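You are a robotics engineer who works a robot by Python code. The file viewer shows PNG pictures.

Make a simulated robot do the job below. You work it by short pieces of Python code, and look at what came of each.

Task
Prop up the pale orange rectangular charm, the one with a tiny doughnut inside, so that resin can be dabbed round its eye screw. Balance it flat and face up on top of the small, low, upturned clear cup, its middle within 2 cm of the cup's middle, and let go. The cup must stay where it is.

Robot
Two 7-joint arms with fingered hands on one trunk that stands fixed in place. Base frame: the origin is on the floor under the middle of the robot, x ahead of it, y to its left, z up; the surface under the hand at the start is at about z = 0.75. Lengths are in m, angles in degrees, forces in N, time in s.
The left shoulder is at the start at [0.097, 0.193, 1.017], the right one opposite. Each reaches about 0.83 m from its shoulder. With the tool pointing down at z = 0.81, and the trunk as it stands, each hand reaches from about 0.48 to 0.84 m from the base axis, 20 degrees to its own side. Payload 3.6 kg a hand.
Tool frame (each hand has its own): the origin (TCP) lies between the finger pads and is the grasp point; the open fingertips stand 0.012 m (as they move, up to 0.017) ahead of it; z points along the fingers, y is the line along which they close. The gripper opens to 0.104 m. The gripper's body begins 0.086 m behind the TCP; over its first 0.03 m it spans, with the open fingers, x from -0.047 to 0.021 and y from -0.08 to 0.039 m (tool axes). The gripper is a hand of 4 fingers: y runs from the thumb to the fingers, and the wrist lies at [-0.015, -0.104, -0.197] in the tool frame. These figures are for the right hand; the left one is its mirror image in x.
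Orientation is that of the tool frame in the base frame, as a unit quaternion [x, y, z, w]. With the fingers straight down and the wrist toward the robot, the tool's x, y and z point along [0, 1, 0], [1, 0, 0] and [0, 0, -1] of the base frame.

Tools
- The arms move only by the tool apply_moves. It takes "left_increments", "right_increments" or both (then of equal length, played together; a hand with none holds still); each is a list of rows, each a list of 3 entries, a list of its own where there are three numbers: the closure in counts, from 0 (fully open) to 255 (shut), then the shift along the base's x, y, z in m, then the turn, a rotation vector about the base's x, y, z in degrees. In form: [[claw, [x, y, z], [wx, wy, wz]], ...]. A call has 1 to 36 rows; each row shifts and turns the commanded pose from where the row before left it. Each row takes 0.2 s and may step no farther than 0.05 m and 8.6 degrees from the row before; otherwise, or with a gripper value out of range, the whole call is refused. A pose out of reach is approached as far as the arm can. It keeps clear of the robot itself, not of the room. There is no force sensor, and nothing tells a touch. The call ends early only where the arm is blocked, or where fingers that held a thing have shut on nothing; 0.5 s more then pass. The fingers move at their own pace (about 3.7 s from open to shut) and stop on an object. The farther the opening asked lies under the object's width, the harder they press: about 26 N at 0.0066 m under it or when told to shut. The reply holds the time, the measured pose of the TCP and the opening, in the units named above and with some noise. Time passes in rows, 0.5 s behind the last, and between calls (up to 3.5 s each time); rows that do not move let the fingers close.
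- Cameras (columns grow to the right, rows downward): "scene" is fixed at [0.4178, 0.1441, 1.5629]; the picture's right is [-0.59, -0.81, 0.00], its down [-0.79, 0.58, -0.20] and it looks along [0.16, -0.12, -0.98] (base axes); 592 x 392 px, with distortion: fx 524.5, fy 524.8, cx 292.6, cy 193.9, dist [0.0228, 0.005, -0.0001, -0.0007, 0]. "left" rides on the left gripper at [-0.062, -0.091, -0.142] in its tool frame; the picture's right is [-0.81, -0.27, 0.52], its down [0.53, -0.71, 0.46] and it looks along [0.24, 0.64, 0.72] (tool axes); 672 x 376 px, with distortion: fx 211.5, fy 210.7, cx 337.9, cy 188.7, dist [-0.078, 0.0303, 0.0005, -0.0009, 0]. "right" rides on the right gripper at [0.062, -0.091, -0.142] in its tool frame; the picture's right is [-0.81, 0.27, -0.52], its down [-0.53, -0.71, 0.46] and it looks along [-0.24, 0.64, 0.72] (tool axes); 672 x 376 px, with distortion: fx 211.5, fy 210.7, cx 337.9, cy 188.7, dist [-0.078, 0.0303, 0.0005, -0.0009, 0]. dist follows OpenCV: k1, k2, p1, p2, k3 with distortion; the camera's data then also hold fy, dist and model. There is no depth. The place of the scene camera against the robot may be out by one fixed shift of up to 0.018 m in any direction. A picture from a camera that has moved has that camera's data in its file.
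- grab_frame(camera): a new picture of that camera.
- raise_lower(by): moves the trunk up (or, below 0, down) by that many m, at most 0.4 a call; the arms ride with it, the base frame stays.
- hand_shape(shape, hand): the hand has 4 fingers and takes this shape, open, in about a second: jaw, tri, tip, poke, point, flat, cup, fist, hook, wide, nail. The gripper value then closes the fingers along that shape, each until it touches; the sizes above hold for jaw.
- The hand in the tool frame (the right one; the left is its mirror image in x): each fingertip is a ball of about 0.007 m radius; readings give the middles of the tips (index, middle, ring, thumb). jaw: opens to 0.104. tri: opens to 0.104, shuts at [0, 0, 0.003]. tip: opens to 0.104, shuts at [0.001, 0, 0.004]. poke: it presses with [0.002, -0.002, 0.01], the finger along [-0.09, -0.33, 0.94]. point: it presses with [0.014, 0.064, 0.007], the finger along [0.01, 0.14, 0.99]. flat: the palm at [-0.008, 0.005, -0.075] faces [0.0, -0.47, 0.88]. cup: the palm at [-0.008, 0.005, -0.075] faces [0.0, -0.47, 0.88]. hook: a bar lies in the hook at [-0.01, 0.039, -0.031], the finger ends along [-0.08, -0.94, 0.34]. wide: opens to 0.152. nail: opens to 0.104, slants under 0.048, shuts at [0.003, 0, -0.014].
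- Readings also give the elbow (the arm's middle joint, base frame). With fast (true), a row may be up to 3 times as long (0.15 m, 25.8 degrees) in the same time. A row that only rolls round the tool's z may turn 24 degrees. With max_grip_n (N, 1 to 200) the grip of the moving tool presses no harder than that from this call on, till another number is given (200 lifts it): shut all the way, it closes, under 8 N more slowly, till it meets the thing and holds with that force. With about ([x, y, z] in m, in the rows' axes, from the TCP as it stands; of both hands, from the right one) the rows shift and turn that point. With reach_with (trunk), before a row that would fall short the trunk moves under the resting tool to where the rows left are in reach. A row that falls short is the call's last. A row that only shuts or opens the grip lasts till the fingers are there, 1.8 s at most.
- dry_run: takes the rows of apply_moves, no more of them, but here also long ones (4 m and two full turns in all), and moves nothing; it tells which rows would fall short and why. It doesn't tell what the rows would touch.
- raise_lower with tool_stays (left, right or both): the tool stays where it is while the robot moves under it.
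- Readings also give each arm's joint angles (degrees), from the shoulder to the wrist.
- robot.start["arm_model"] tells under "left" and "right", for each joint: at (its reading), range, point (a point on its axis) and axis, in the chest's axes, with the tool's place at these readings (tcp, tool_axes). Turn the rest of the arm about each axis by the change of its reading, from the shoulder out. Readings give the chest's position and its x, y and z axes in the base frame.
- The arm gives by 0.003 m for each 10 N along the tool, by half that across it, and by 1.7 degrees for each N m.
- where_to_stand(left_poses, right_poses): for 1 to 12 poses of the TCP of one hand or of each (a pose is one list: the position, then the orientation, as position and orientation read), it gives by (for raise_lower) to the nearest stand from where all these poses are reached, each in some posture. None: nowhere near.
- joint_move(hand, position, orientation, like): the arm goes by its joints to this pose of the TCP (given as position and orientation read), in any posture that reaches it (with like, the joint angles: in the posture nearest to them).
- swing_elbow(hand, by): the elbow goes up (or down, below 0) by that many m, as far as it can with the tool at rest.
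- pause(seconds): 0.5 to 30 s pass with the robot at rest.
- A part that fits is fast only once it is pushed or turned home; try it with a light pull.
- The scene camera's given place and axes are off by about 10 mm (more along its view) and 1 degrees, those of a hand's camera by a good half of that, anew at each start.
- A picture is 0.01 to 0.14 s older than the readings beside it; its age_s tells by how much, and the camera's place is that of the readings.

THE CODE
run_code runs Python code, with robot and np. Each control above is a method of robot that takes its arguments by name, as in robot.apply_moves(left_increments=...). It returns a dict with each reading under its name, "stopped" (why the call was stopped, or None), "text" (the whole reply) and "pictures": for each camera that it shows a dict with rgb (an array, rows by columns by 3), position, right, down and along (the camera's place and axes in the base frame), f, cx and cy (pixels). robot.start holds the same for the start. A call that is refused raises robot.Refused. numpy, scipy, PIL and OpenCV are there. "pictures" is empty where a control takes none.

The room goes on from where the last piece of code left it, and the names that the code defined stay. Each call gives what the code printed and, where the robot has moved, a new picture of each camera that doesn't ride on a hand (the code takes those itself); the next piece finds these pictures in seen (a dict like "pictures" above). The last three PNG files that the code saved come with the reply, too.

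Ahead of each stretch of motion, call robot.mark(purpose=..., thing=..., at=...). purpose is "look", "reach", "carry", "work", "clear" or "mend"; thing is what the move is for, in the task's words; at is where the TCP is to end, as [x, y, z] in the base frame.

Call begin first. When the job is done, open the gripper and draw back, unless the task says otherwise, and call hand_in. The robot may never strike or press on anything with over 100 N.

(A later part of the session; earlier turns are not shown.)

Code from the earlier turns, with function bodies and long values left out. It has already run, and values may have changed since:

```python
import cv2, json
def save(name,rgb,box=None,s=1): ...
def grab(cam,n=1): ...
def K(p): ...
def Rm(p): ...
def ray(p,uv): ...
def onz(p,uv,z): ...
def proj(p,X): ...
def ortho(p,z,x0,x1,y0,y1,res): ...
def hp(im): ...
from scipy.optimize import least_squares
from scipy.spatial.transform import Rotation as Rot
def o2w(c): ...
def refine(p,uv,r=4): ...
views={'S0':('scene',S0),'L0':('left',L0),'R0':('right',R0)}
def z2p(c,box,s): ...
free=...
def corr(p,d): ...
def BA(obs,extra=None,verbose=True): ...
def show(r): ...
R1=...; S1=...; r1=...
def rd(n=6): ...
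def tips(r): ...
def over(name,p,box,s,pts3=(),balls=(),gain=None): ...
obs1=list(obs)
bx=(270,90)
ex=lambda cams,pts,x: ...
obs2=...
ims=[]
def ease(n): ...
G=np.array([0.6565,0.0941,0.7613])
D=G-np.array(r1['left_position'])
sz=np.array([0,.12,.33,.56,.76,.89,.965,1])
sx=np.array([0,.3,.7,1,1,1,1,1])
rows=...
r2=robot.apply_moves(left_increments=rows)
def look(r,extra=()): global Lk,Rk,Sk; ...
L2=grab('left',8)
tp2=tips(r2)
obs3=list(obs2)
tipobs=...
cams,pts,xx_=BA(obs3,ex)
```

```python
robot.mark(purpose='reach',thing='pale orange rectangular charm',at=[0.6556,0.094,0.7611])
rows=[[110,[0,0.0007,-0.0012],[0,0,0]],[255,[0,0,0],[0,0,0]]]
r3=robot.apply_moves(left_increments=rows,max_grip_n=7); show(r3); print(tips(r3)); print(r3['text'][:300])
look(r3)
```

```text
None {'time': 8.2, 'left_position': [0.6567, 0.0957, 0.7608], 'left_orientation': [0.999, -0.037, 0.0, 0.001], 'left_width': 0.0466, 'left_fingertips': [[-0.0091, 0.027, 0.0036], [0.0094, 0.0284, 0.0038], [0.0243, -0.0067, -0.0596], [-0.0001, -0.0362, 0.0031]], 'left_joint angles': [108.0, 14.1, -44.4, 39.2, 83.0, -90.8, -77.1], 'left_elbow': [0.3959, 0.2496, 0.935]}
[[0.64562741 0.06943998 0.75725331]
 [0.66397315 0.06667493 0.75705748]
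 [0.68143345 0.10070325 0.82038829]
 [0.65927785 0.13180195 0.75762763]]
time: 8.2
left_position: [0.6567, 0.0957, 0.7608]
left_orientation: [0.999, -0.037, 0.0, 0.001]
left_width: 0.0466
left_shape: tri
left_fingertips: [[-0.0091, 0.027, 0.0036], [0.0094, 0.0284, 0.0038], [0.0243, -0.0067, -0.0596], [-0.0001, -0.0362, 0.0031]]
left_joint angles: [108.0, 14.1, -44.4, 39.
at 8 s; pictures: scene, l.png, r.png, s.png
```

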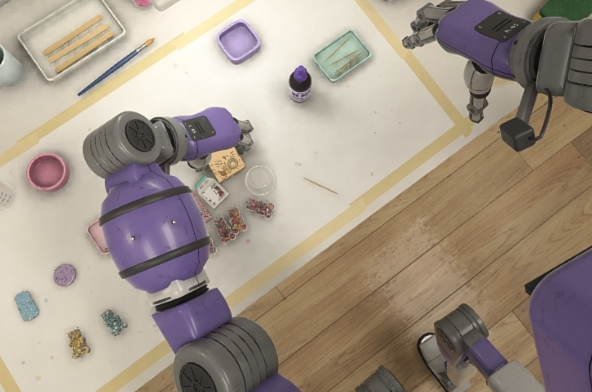

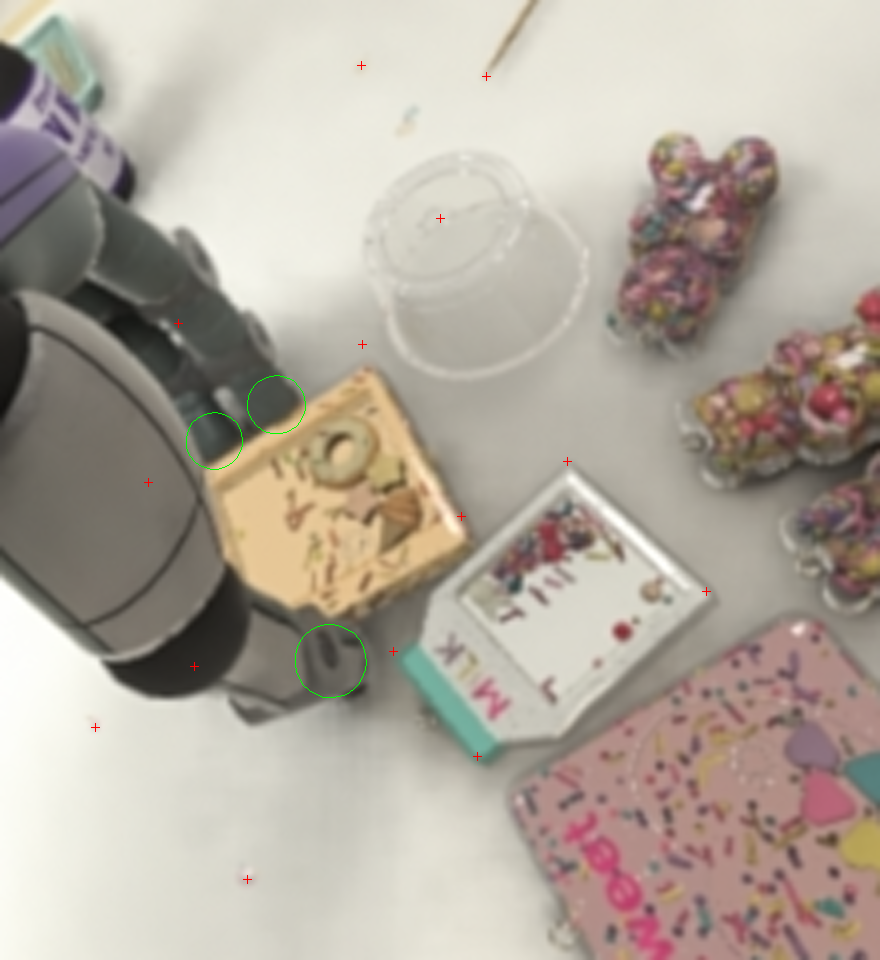

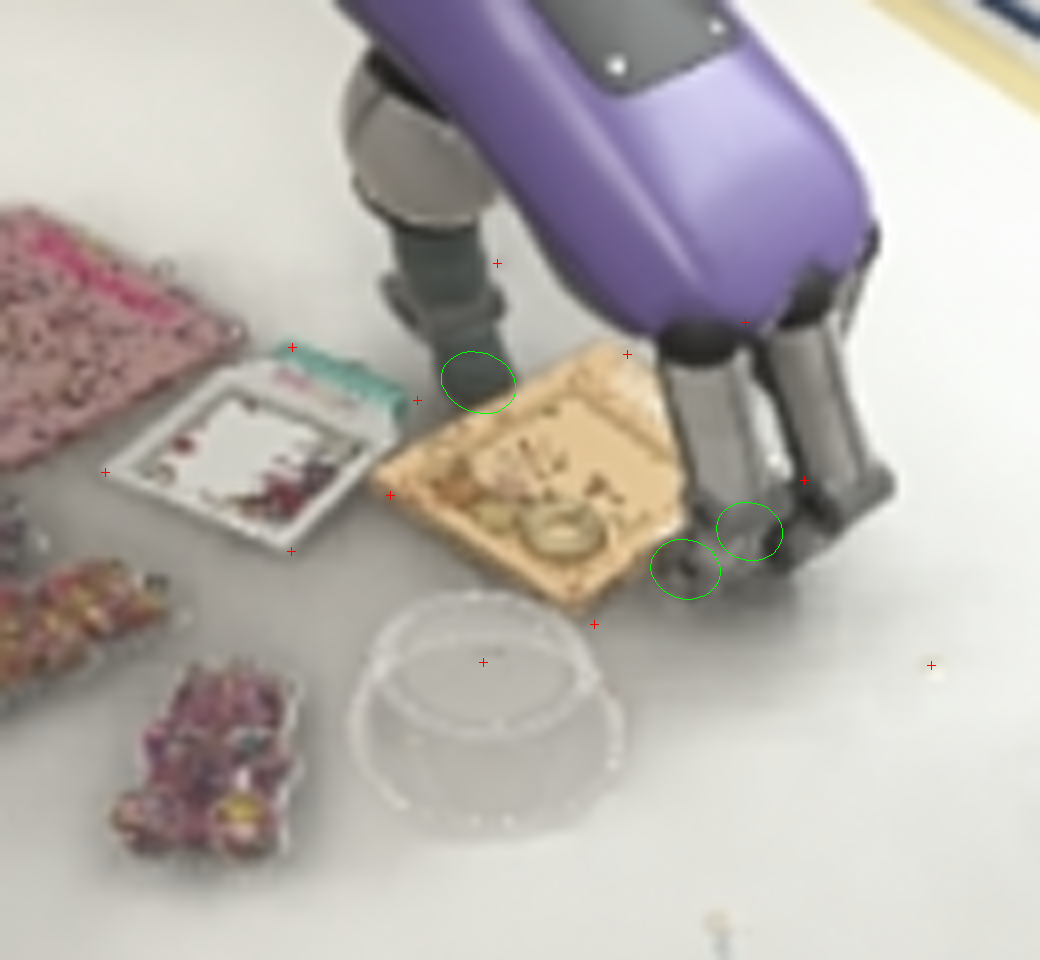

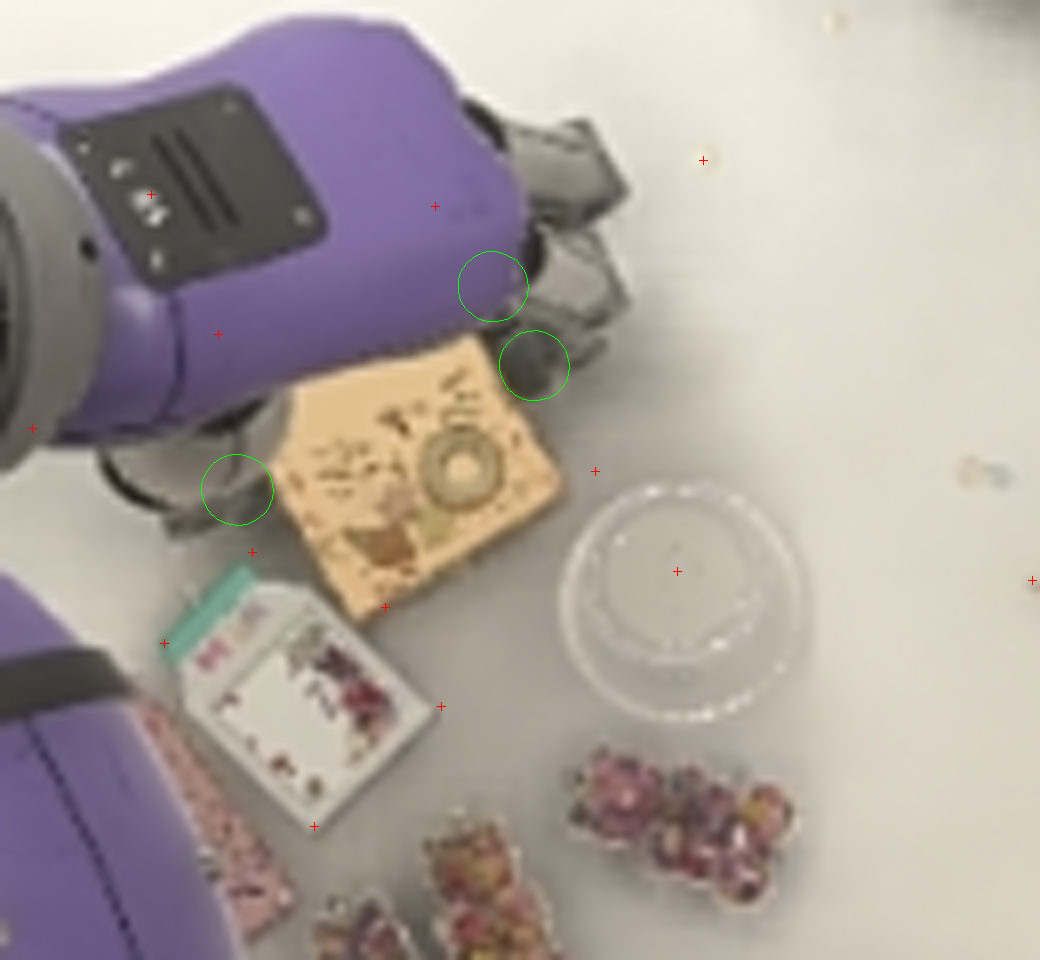

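```python
L3=Lk;R3=Rk;S3=Sk
robot.mark(purpose='carry',thing='pale orange rectangular charm',at=[0.655,0.093,0.801])
dz=[0.003,0.006,0.008,0.008,0.008,0.007]
dxy=[(0,-0.0005),(0,-0.0005),(0,0),(0,0),(-0.0005,-0.0005),(-0.001,-0.001)]
rows=[[255,[a,b,z],[0,0,0]] for z,(a,b) in zip(dz,dxy)]
r4=robot.apply_moves(left_increments=rows); show(r4); print(tips(r4))
look(r4)
```

```text
None {'time': 9.7, 'left_position': [0.655, 0.0937, 0.7982], 'left_orientation': [0.999, -0.037, 0.0, 0.006], 'left_width': 0.0452, 'left_fingertips': [[-0.0078, 0.0259, 0.0035], [0.0095, 0.0272, 0.0042], [0.0246, -0.0054, -0.0656], [-0.0007, -0.0341, 0.0026]], 'left_joint angles': [110.4, 14.5, -43.2, 41.8, 83.5, -93.8, -73.4], 'left_elbow': [0.3989, 0.2537, 0.9496]}
[[0.64530399 0.0684078  0.79500746]
 [0.66246013 0.06582338 0.79433079]
 [0.67996119 0.09805204 0.86374143]
 [0.65682314 0.12772471 0.79519084]]
at 10 s; pictures: scene, l.png, r.png, s.png
```

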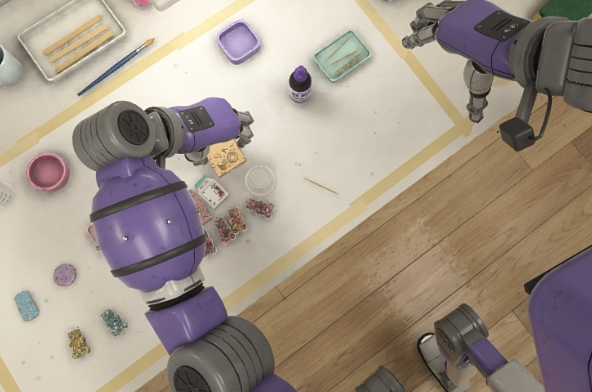

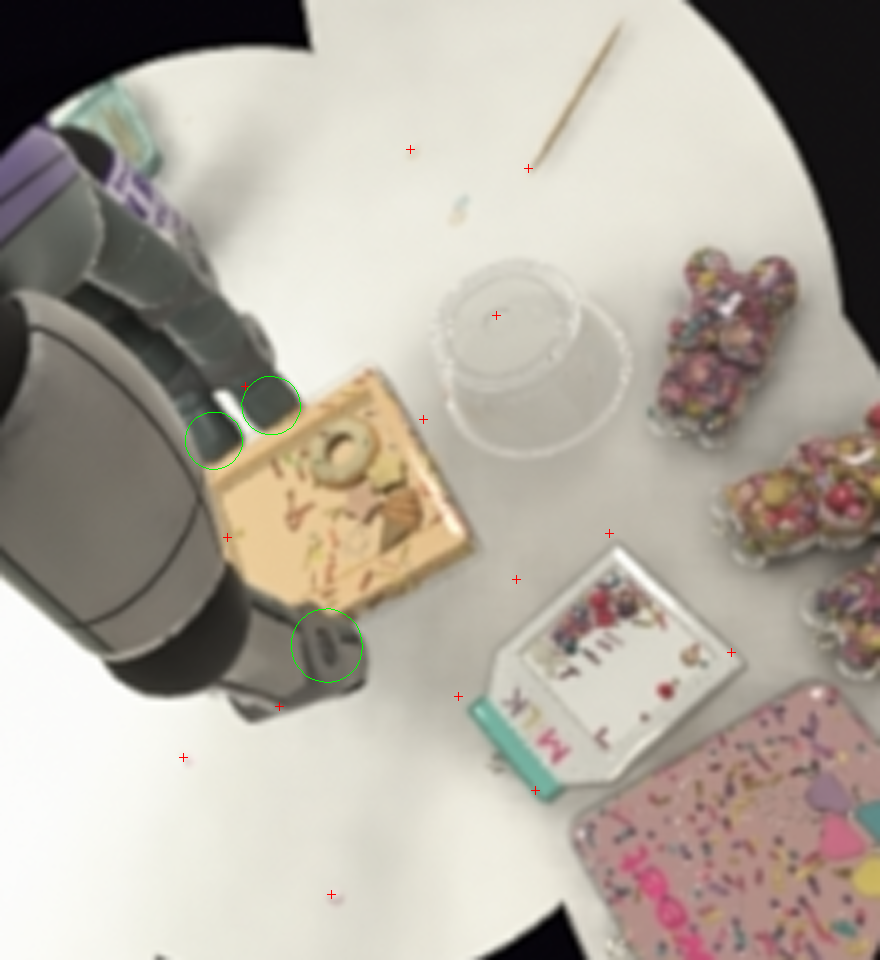

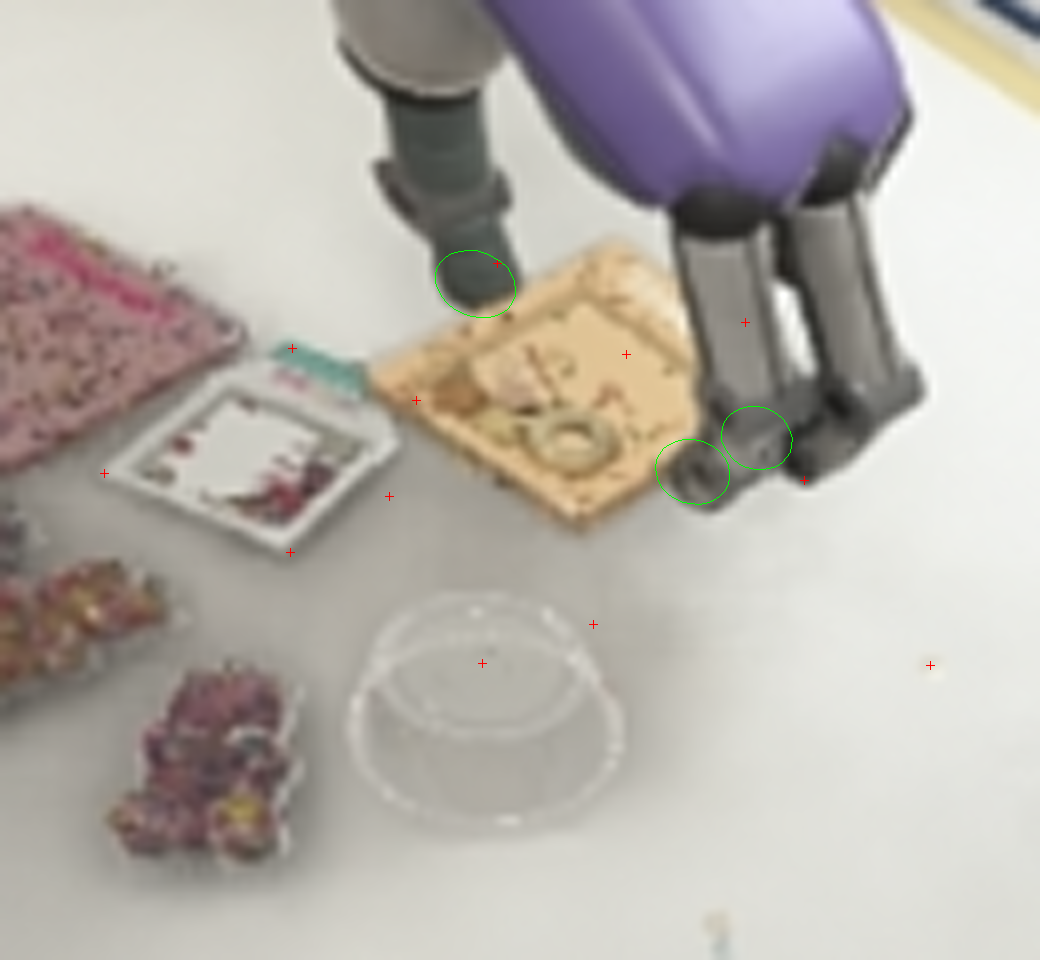

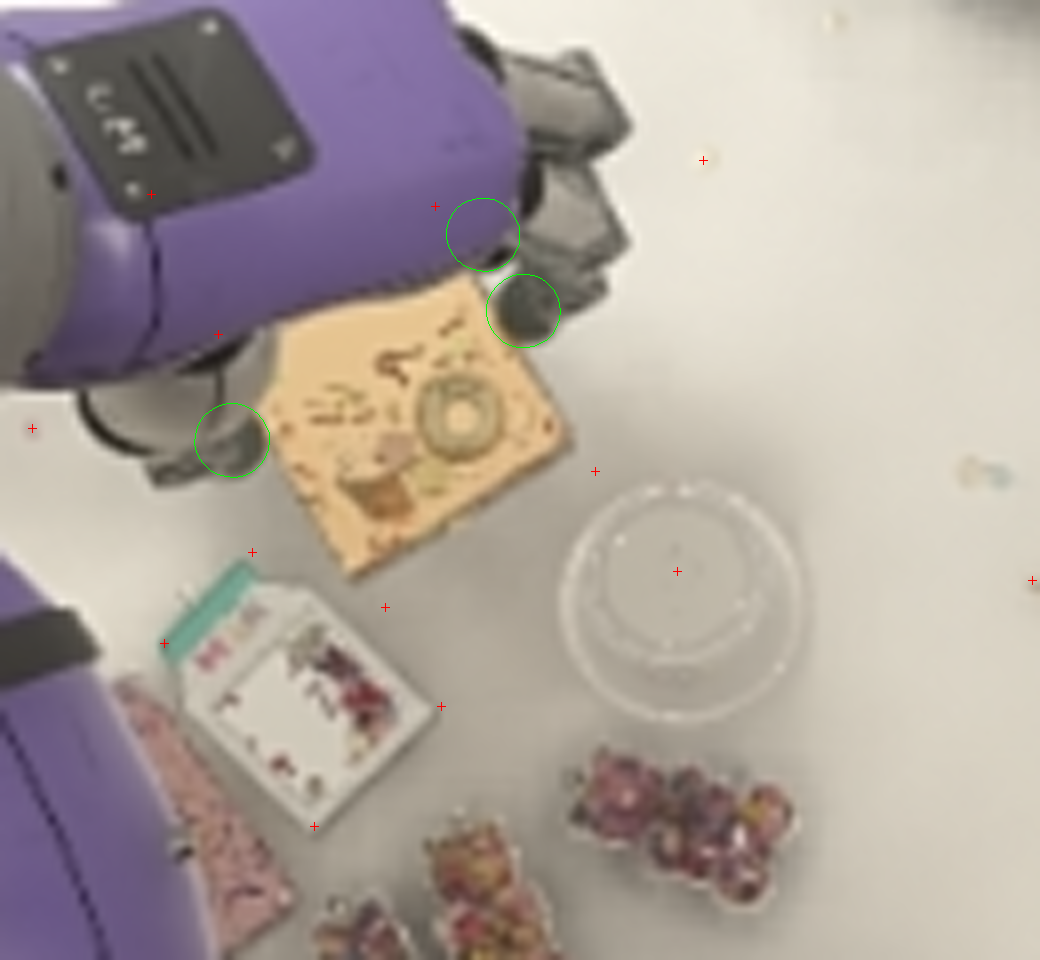

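```python
L4=Lk;R4=Rk;S4=Sk
C0=np.mean([pts[k] for k in ('FL','FR','NL','NR')],0)
model={k:pts[k]-C0 for k in ('FL','FR','NL','NR')}
def fitcharm(ob,c0):
    f=lambda x:np.concatenate([proj(p,x[:3]+Rot.from_rotvec(x[3:]).apply(model[k]))[0]-uv for k,p,uv in ob])
    s=least_squares(f,np.r_[c0,0,0,0],x_scale=0.001); print('centre',s.x[:3].round(4),'rot',np.degrees(s.x[3:]).round(1),'res',s.fun.round(1)); return s.x
lp=lambda c:z2p(c,(270,90),4); rp=lambda c:z2p(c,(110,80),8); sp=lambda c:z2p(c,(175,105),8)
x3=fitcharm([('NR',L3,lp((372,364))),('NL',L3,lp((474,543))),('NL',R3,rp((370,476))),('NR',R3,rp((570,608))),('FL',R3,rp((607,340))),('NR',S3,sp((567,488))),('NL',S3,sp((356,626)))],C0)
x4=fitcharm([('NR',L4,lp((372,365))),('NL',L4,lp((476,544))),('NL',R4,rp((362,370))),('NR',R4,rp((580,520))),('FL',R4,rp((614,235))),('NR',S4,sp((574,440))),('NL',S4,sp((349,582)))],C0)
print(x3[:3]-r3['left_position'],x4[:3]-r4['left_position'])
```

```text
centre [0.6541 0.1004 0.7584] rot [ 0.1  0.3 -0.2] res [ 0.1 -0.  -0.1  0.1 -0.5  0.2  0.  -0.1 -0.1  0.   0.2 -0.1  0.1 -0.5]
centre [0.6533 0.0979 0.7948] rot [-0.3 -2.6 -0.2] res [ 0.   0.  -1.  -0.2 -1.   1.5 -0.8  0.2 -0.2  0.  -0.7 -0.2 -0.1 -0.3]
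[-0.00262351  0.00474576 -0.00235265] [-0.00170472  0.00419823 -0.00344311]
at 10 s; pictures: none, as the robot has not moved
```

```python
robot.mark(purpose='carry',thing='pale orange rectangular charm onto the upturned clear cup',at=[0.5922,0.0683,0.788])
D=np.array([-0.0632,-0.025])
s=np.array([0,.08,.26,.5,.73,.9,.98,1,1,1]); z=np.array([0,.002,.003,.003,.002,-.0005,-.004,-.0075,-.0102,-.0115])
rows=[[255,[*(D*(s[i+1]-s[i])),z[i+1]-z[i]],[0,0,0]] for i in range(9)]
rows=[[a,[float(v) for v in b],c] for a,b,c in rows]
r5=robot.apply_moves(left_increments=rows); show(r5); print(tips(r5))
cc=np.array(r5['left_position'])+[-0.0022,0.0044,-0.0028]
look(r5,[cc+model[k] for k in model])
```

```text
None {'time': 11.8, 'left_position': [0.5919, 0.0671, 0.7878], 'left_orientation': [0.999, -0.037, 0.0, 0.006], 'left_width': 0.0452, 'left_fingertips': [[-0.0078, 0.0259, 0.0035], [0.0095, 0.0272, 0.0042], [0.0246, -0.0054, -0.0656], [-0.0007, -0.0341, 0.0026]], 'left_joint angles': [99.2, 22.8, -43.5, 72.2, 85.4, -91.4, -56.2], 'left_elbow': [0.369, 0.2954, 0.8969]}
[[0.58220399 0.0418078  0.78460746]
 [0.59936013 0.03922338 0.78393079]
 [0.61686119 0.07145204 0.85334143]
 [0.59372314 0.10112471 0.78479084]]
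at 12 s; pictures: scene, l.png, r.png, s.png
```

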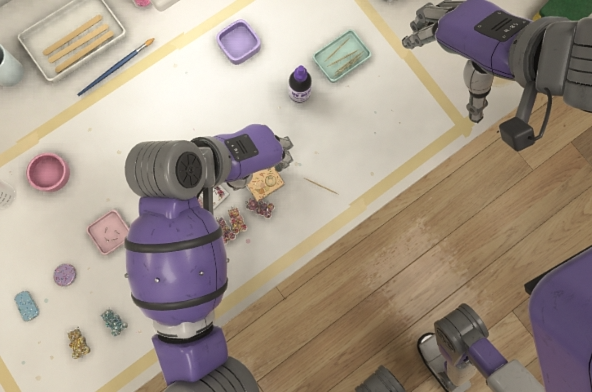

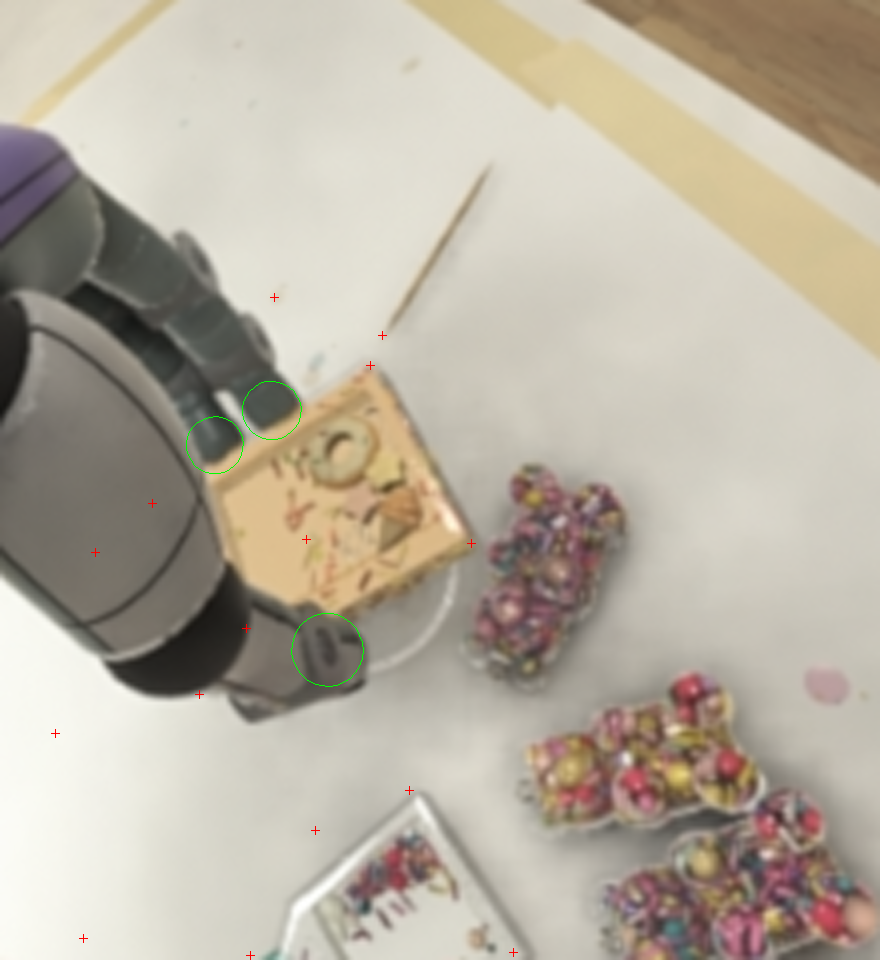

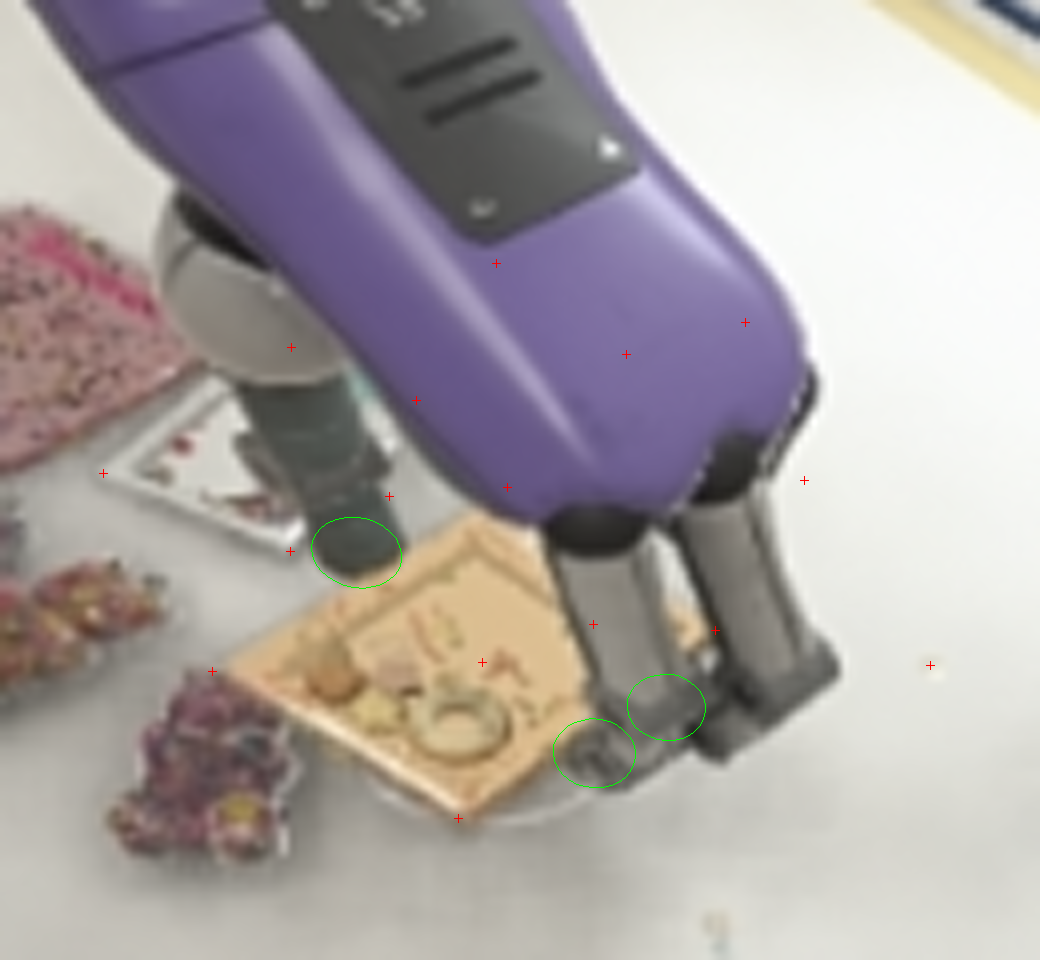

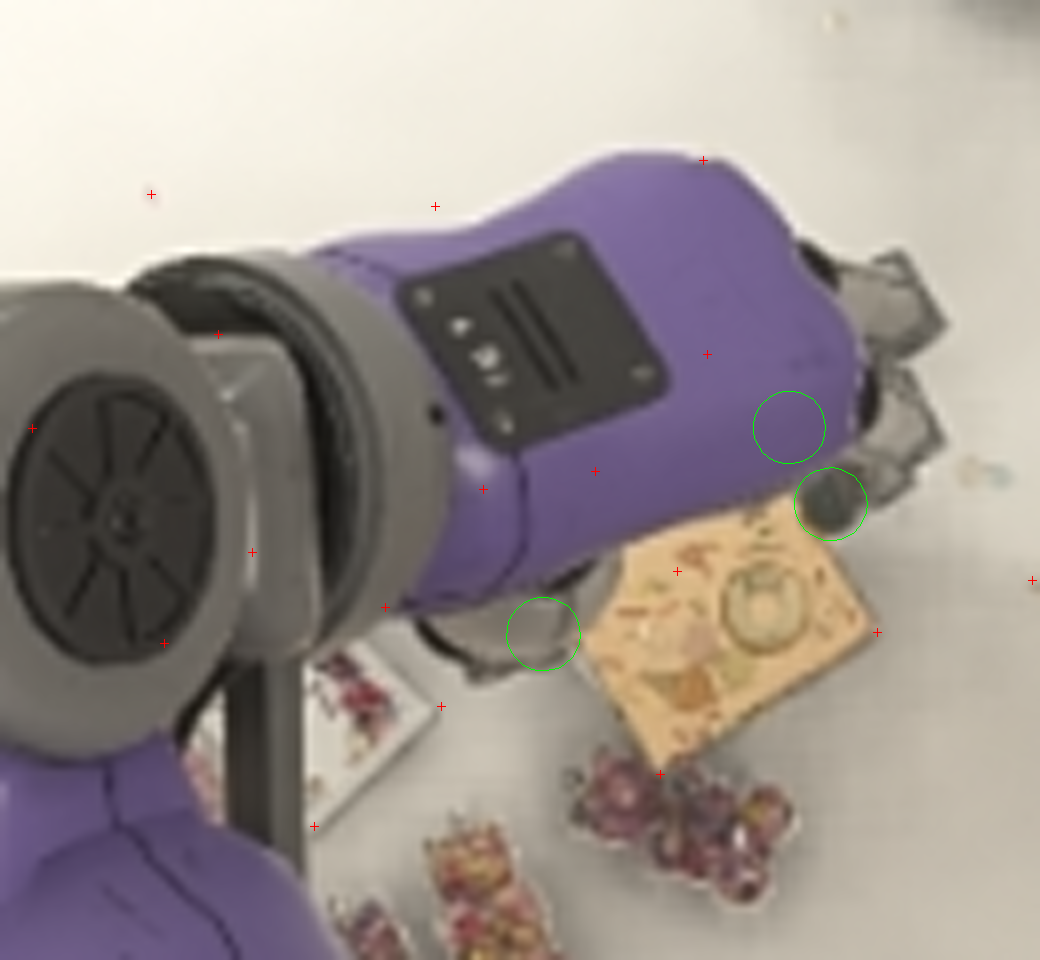

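```python
robot.mark(purpose='clear',thing='pale orange rectangular charm',at=[0.592,0.0675,0.787])
rows=[[255,[0,0.0004,-0.0008],[0,0,0]],[80,[0,0,0],[0,0,0]]]
r6=robot.apply_moves(left_increments=rows); show(r6); print(tips(r6))
cc=pts['cup']+[0,0,0.008]
look(r6,[cc+model[k] for k in model])
```

```text
None {'time': 13.2, 'left_position': [0.5922, 0.0668, 0.787], 'left_orientation': [0.999, -0.037, 0.0, 0.006], 'left_width': 0.0721, 'left_fingertips': [[-0.0087, 0.0416, 0.004], [0.0081, 0.0428, 0.0041], [0.025, -0.0076, -0.0584], [0.0, -0.0448, 0.0033]], 'left_joint angles': [99.1, 22.8, -43.5, 72.0, 85.4, -91.4, -56.4], 'left_elbow': [0.3665, 0.295, 0.9001]}
[[0.58044491 0.02591252 0.78349542]
 [0.59711007 0.023472   0.78341729]
 [0.61771963 0.0732299  0.84531574]
 [0.59551239 0.11143445 0.78316286]]
at 13 s; pictures: scene, l.png, r.png, s.png
```

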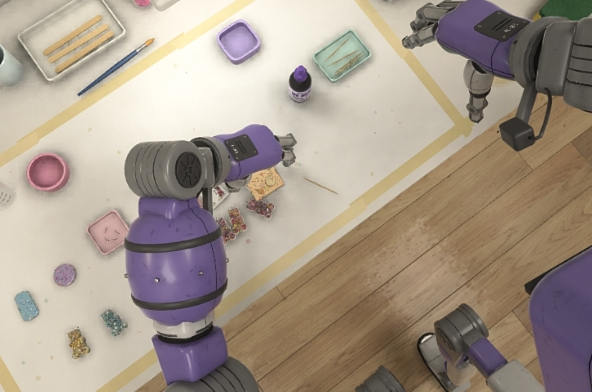

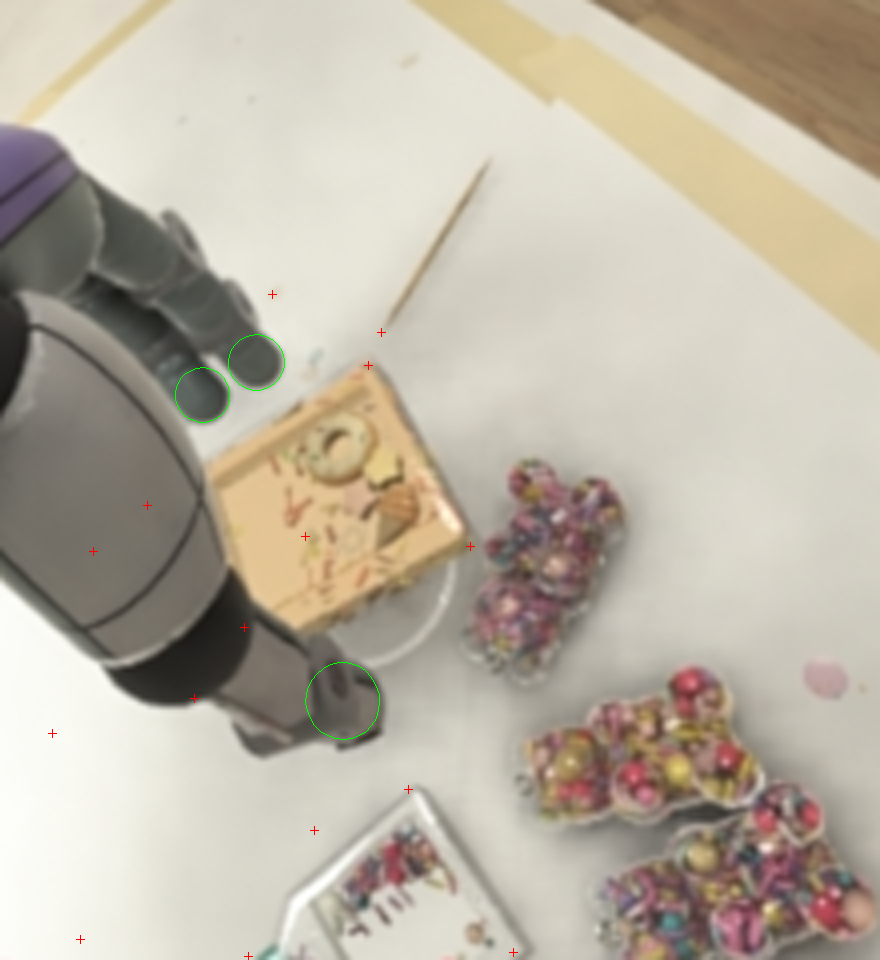

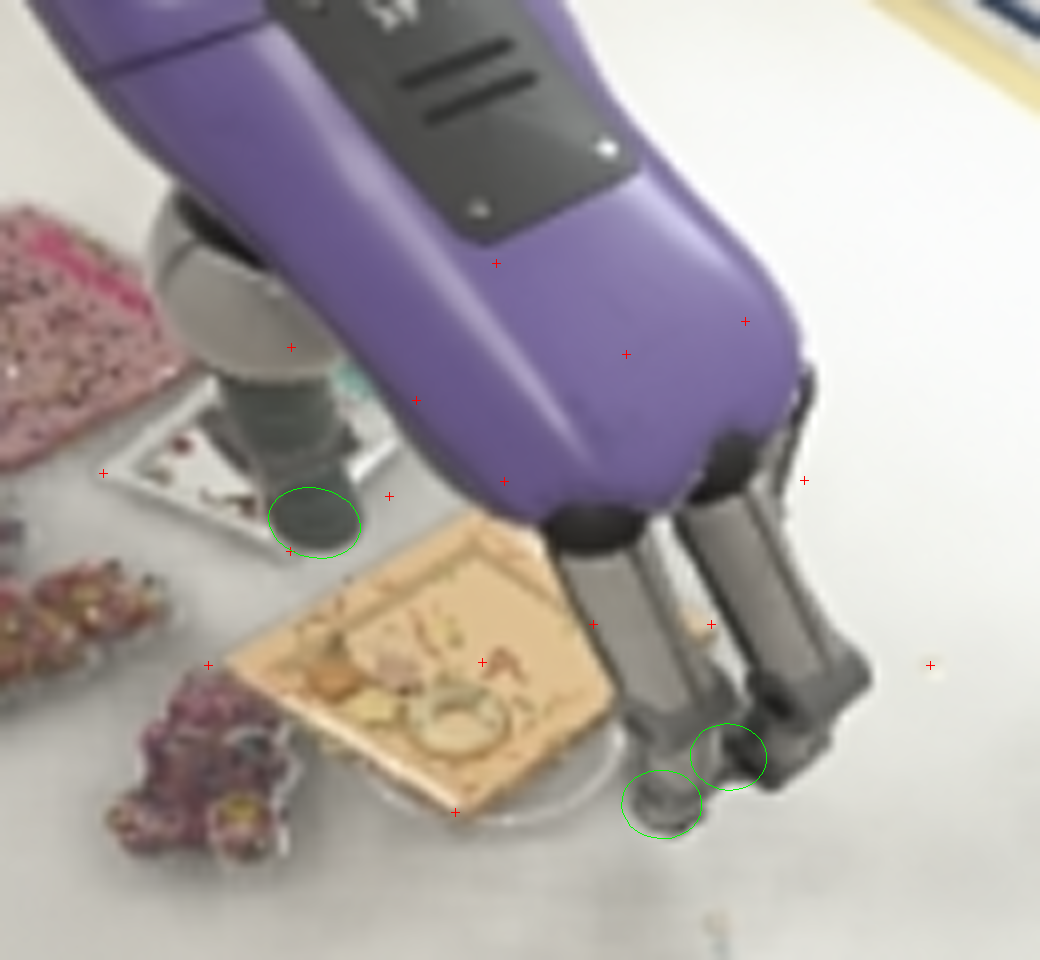

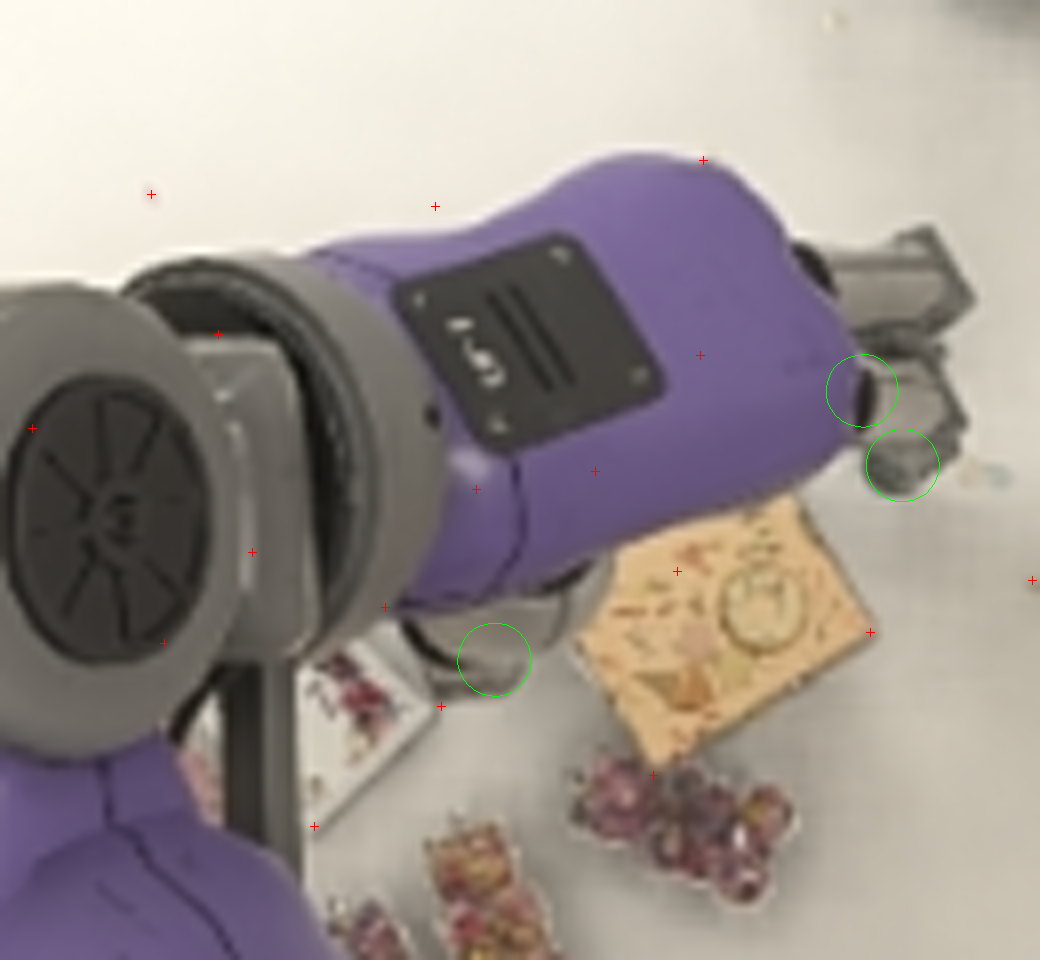

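```python
D=np.array([-0.04,0.13,0.125])
robot.mark(purpose='clear',thing='pale orange rectangular charm',at=(np.array(r6['left_position'])+D).round(3).tolist())
sz=np.array([0,.06,.19,.36,.53,.68,.8,.9,.97,1]); s=np.array([0,0,0,.04,.17,.36,.57,.77,.92,1])
cl=[70,56,42,28,14,0,0,0,0]
rows=[[cl[i],[float(D[0]*(s[i+1]-s[i])),float(D[1]*(s[i+1]-s[i])),float(D[2]*(sz[i+1]-sz[i]))],[0,0,float(38*(s[i+1]-s[i]))]] for i in range(9)]
d=robot.dry_run(left_increments=rows); print(d['text'])
if 'every row is in reach' in d['text']:
    r7=robot.apply_moves(left_increments=rows); show(r7)
    Lk=corr(grab('left',6),xx_[6:12]); Sk=corr(grab('scene',6),xx_[:6]); Rk=corr(grab('right',6),xx_[12:18])
    th=np.linspace(0,6.283,13)
    P=[cc+model[k] for k in model]+[np.array([pts['cup'][0]+0.0235*np.cos(a),pts['cup'][1]+0.0235*np.sin(a),0.752]) for a in th]
    over('r.png',Rk,(110,100,240,210),8,P); over('s.png',Sk,(160,120,310,270),6,P[:4])
    save('l.png',Lk['rgb'],None,2)
```

```text
every row is in reach
left fingertips at the last pose, as now bent (base frame): [[0.568, 0.158, 0.908], [0.582, 0.166, 0.908], [0.568, 0.218, 0.97], [0.527, 0.235, 0.908]]
None {'time': 15.4, 'left_position': [0.5516, 0.1968, 0.9119], 'left_orientation': [0.958, 0.288, 0.005, 0.005], 'left_width': 0.0979, 'left_fingertips': [[-0.0087, 0.0583, 0.0031], [0.0079, 0.0585, 0.0034], [0.0245, -0.0074, -0.0556], [-0.0002, -0.059, 0.0022]], 'left_joint angles': [98.8, 47.3, -30.9, 100.5, 85.5, -92.4, -14.8], 'left_elbow': [0.3018, 0.4141, 0.9328]}
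at 15 s; pictures: scene, r.png, s.png, l.png
```

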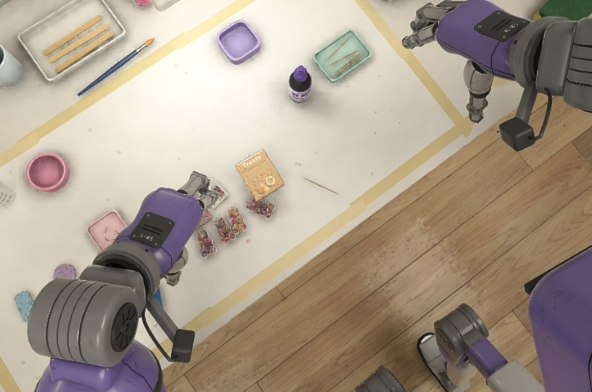

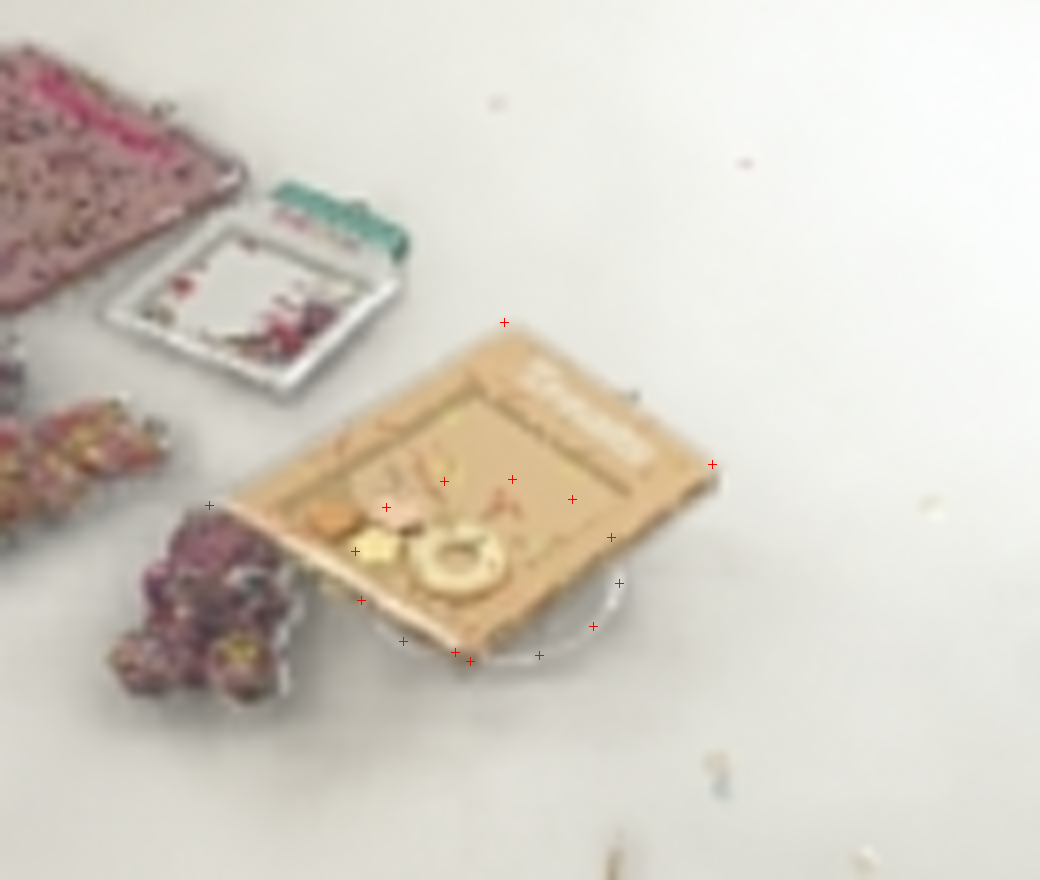

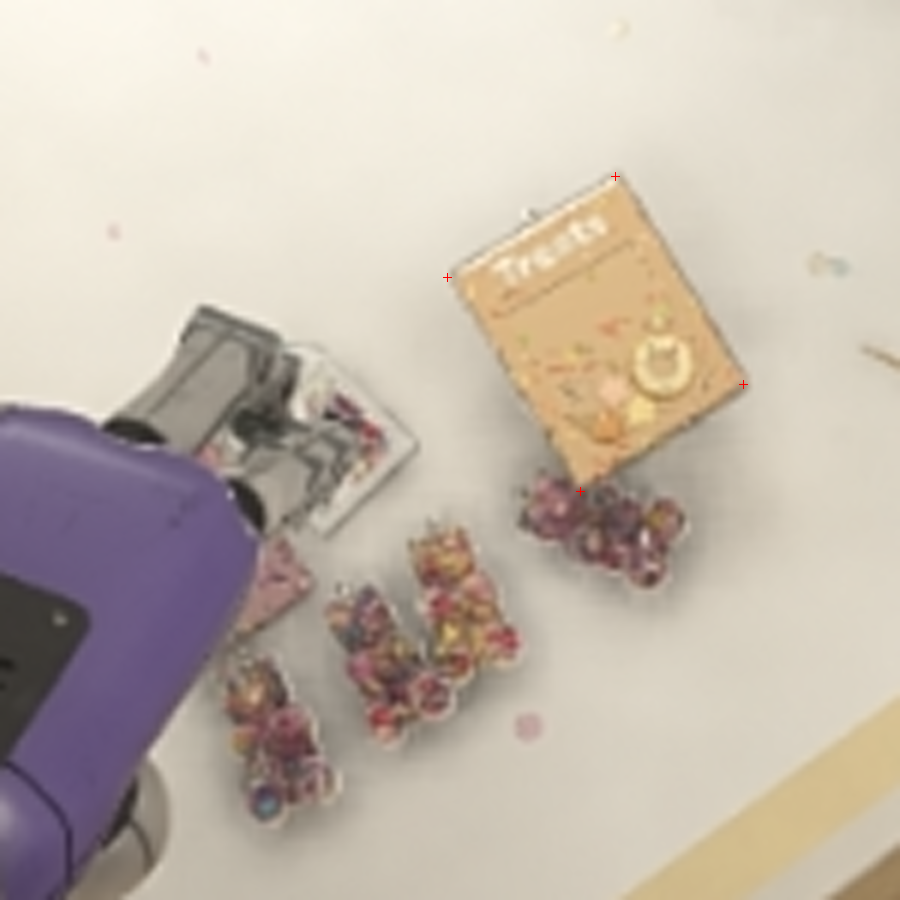

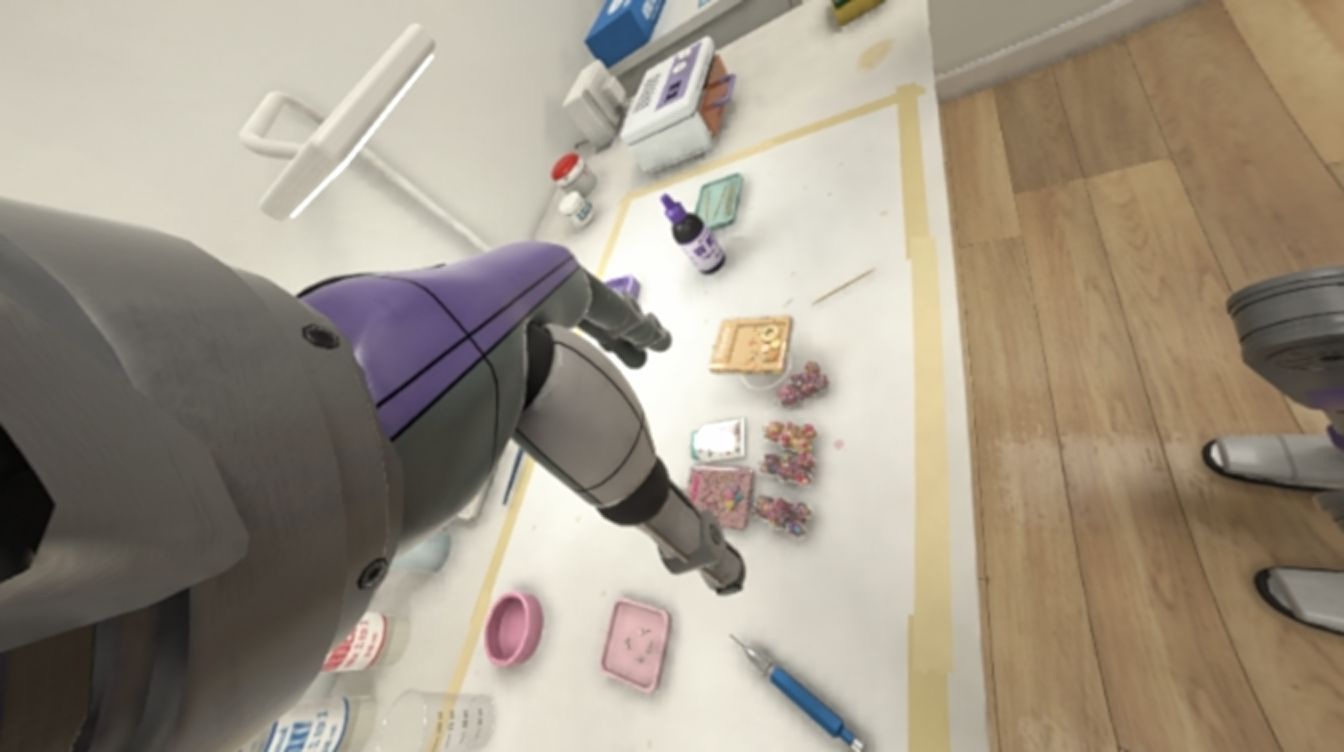

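Request:
hand_in()

```text
Handed in.
```

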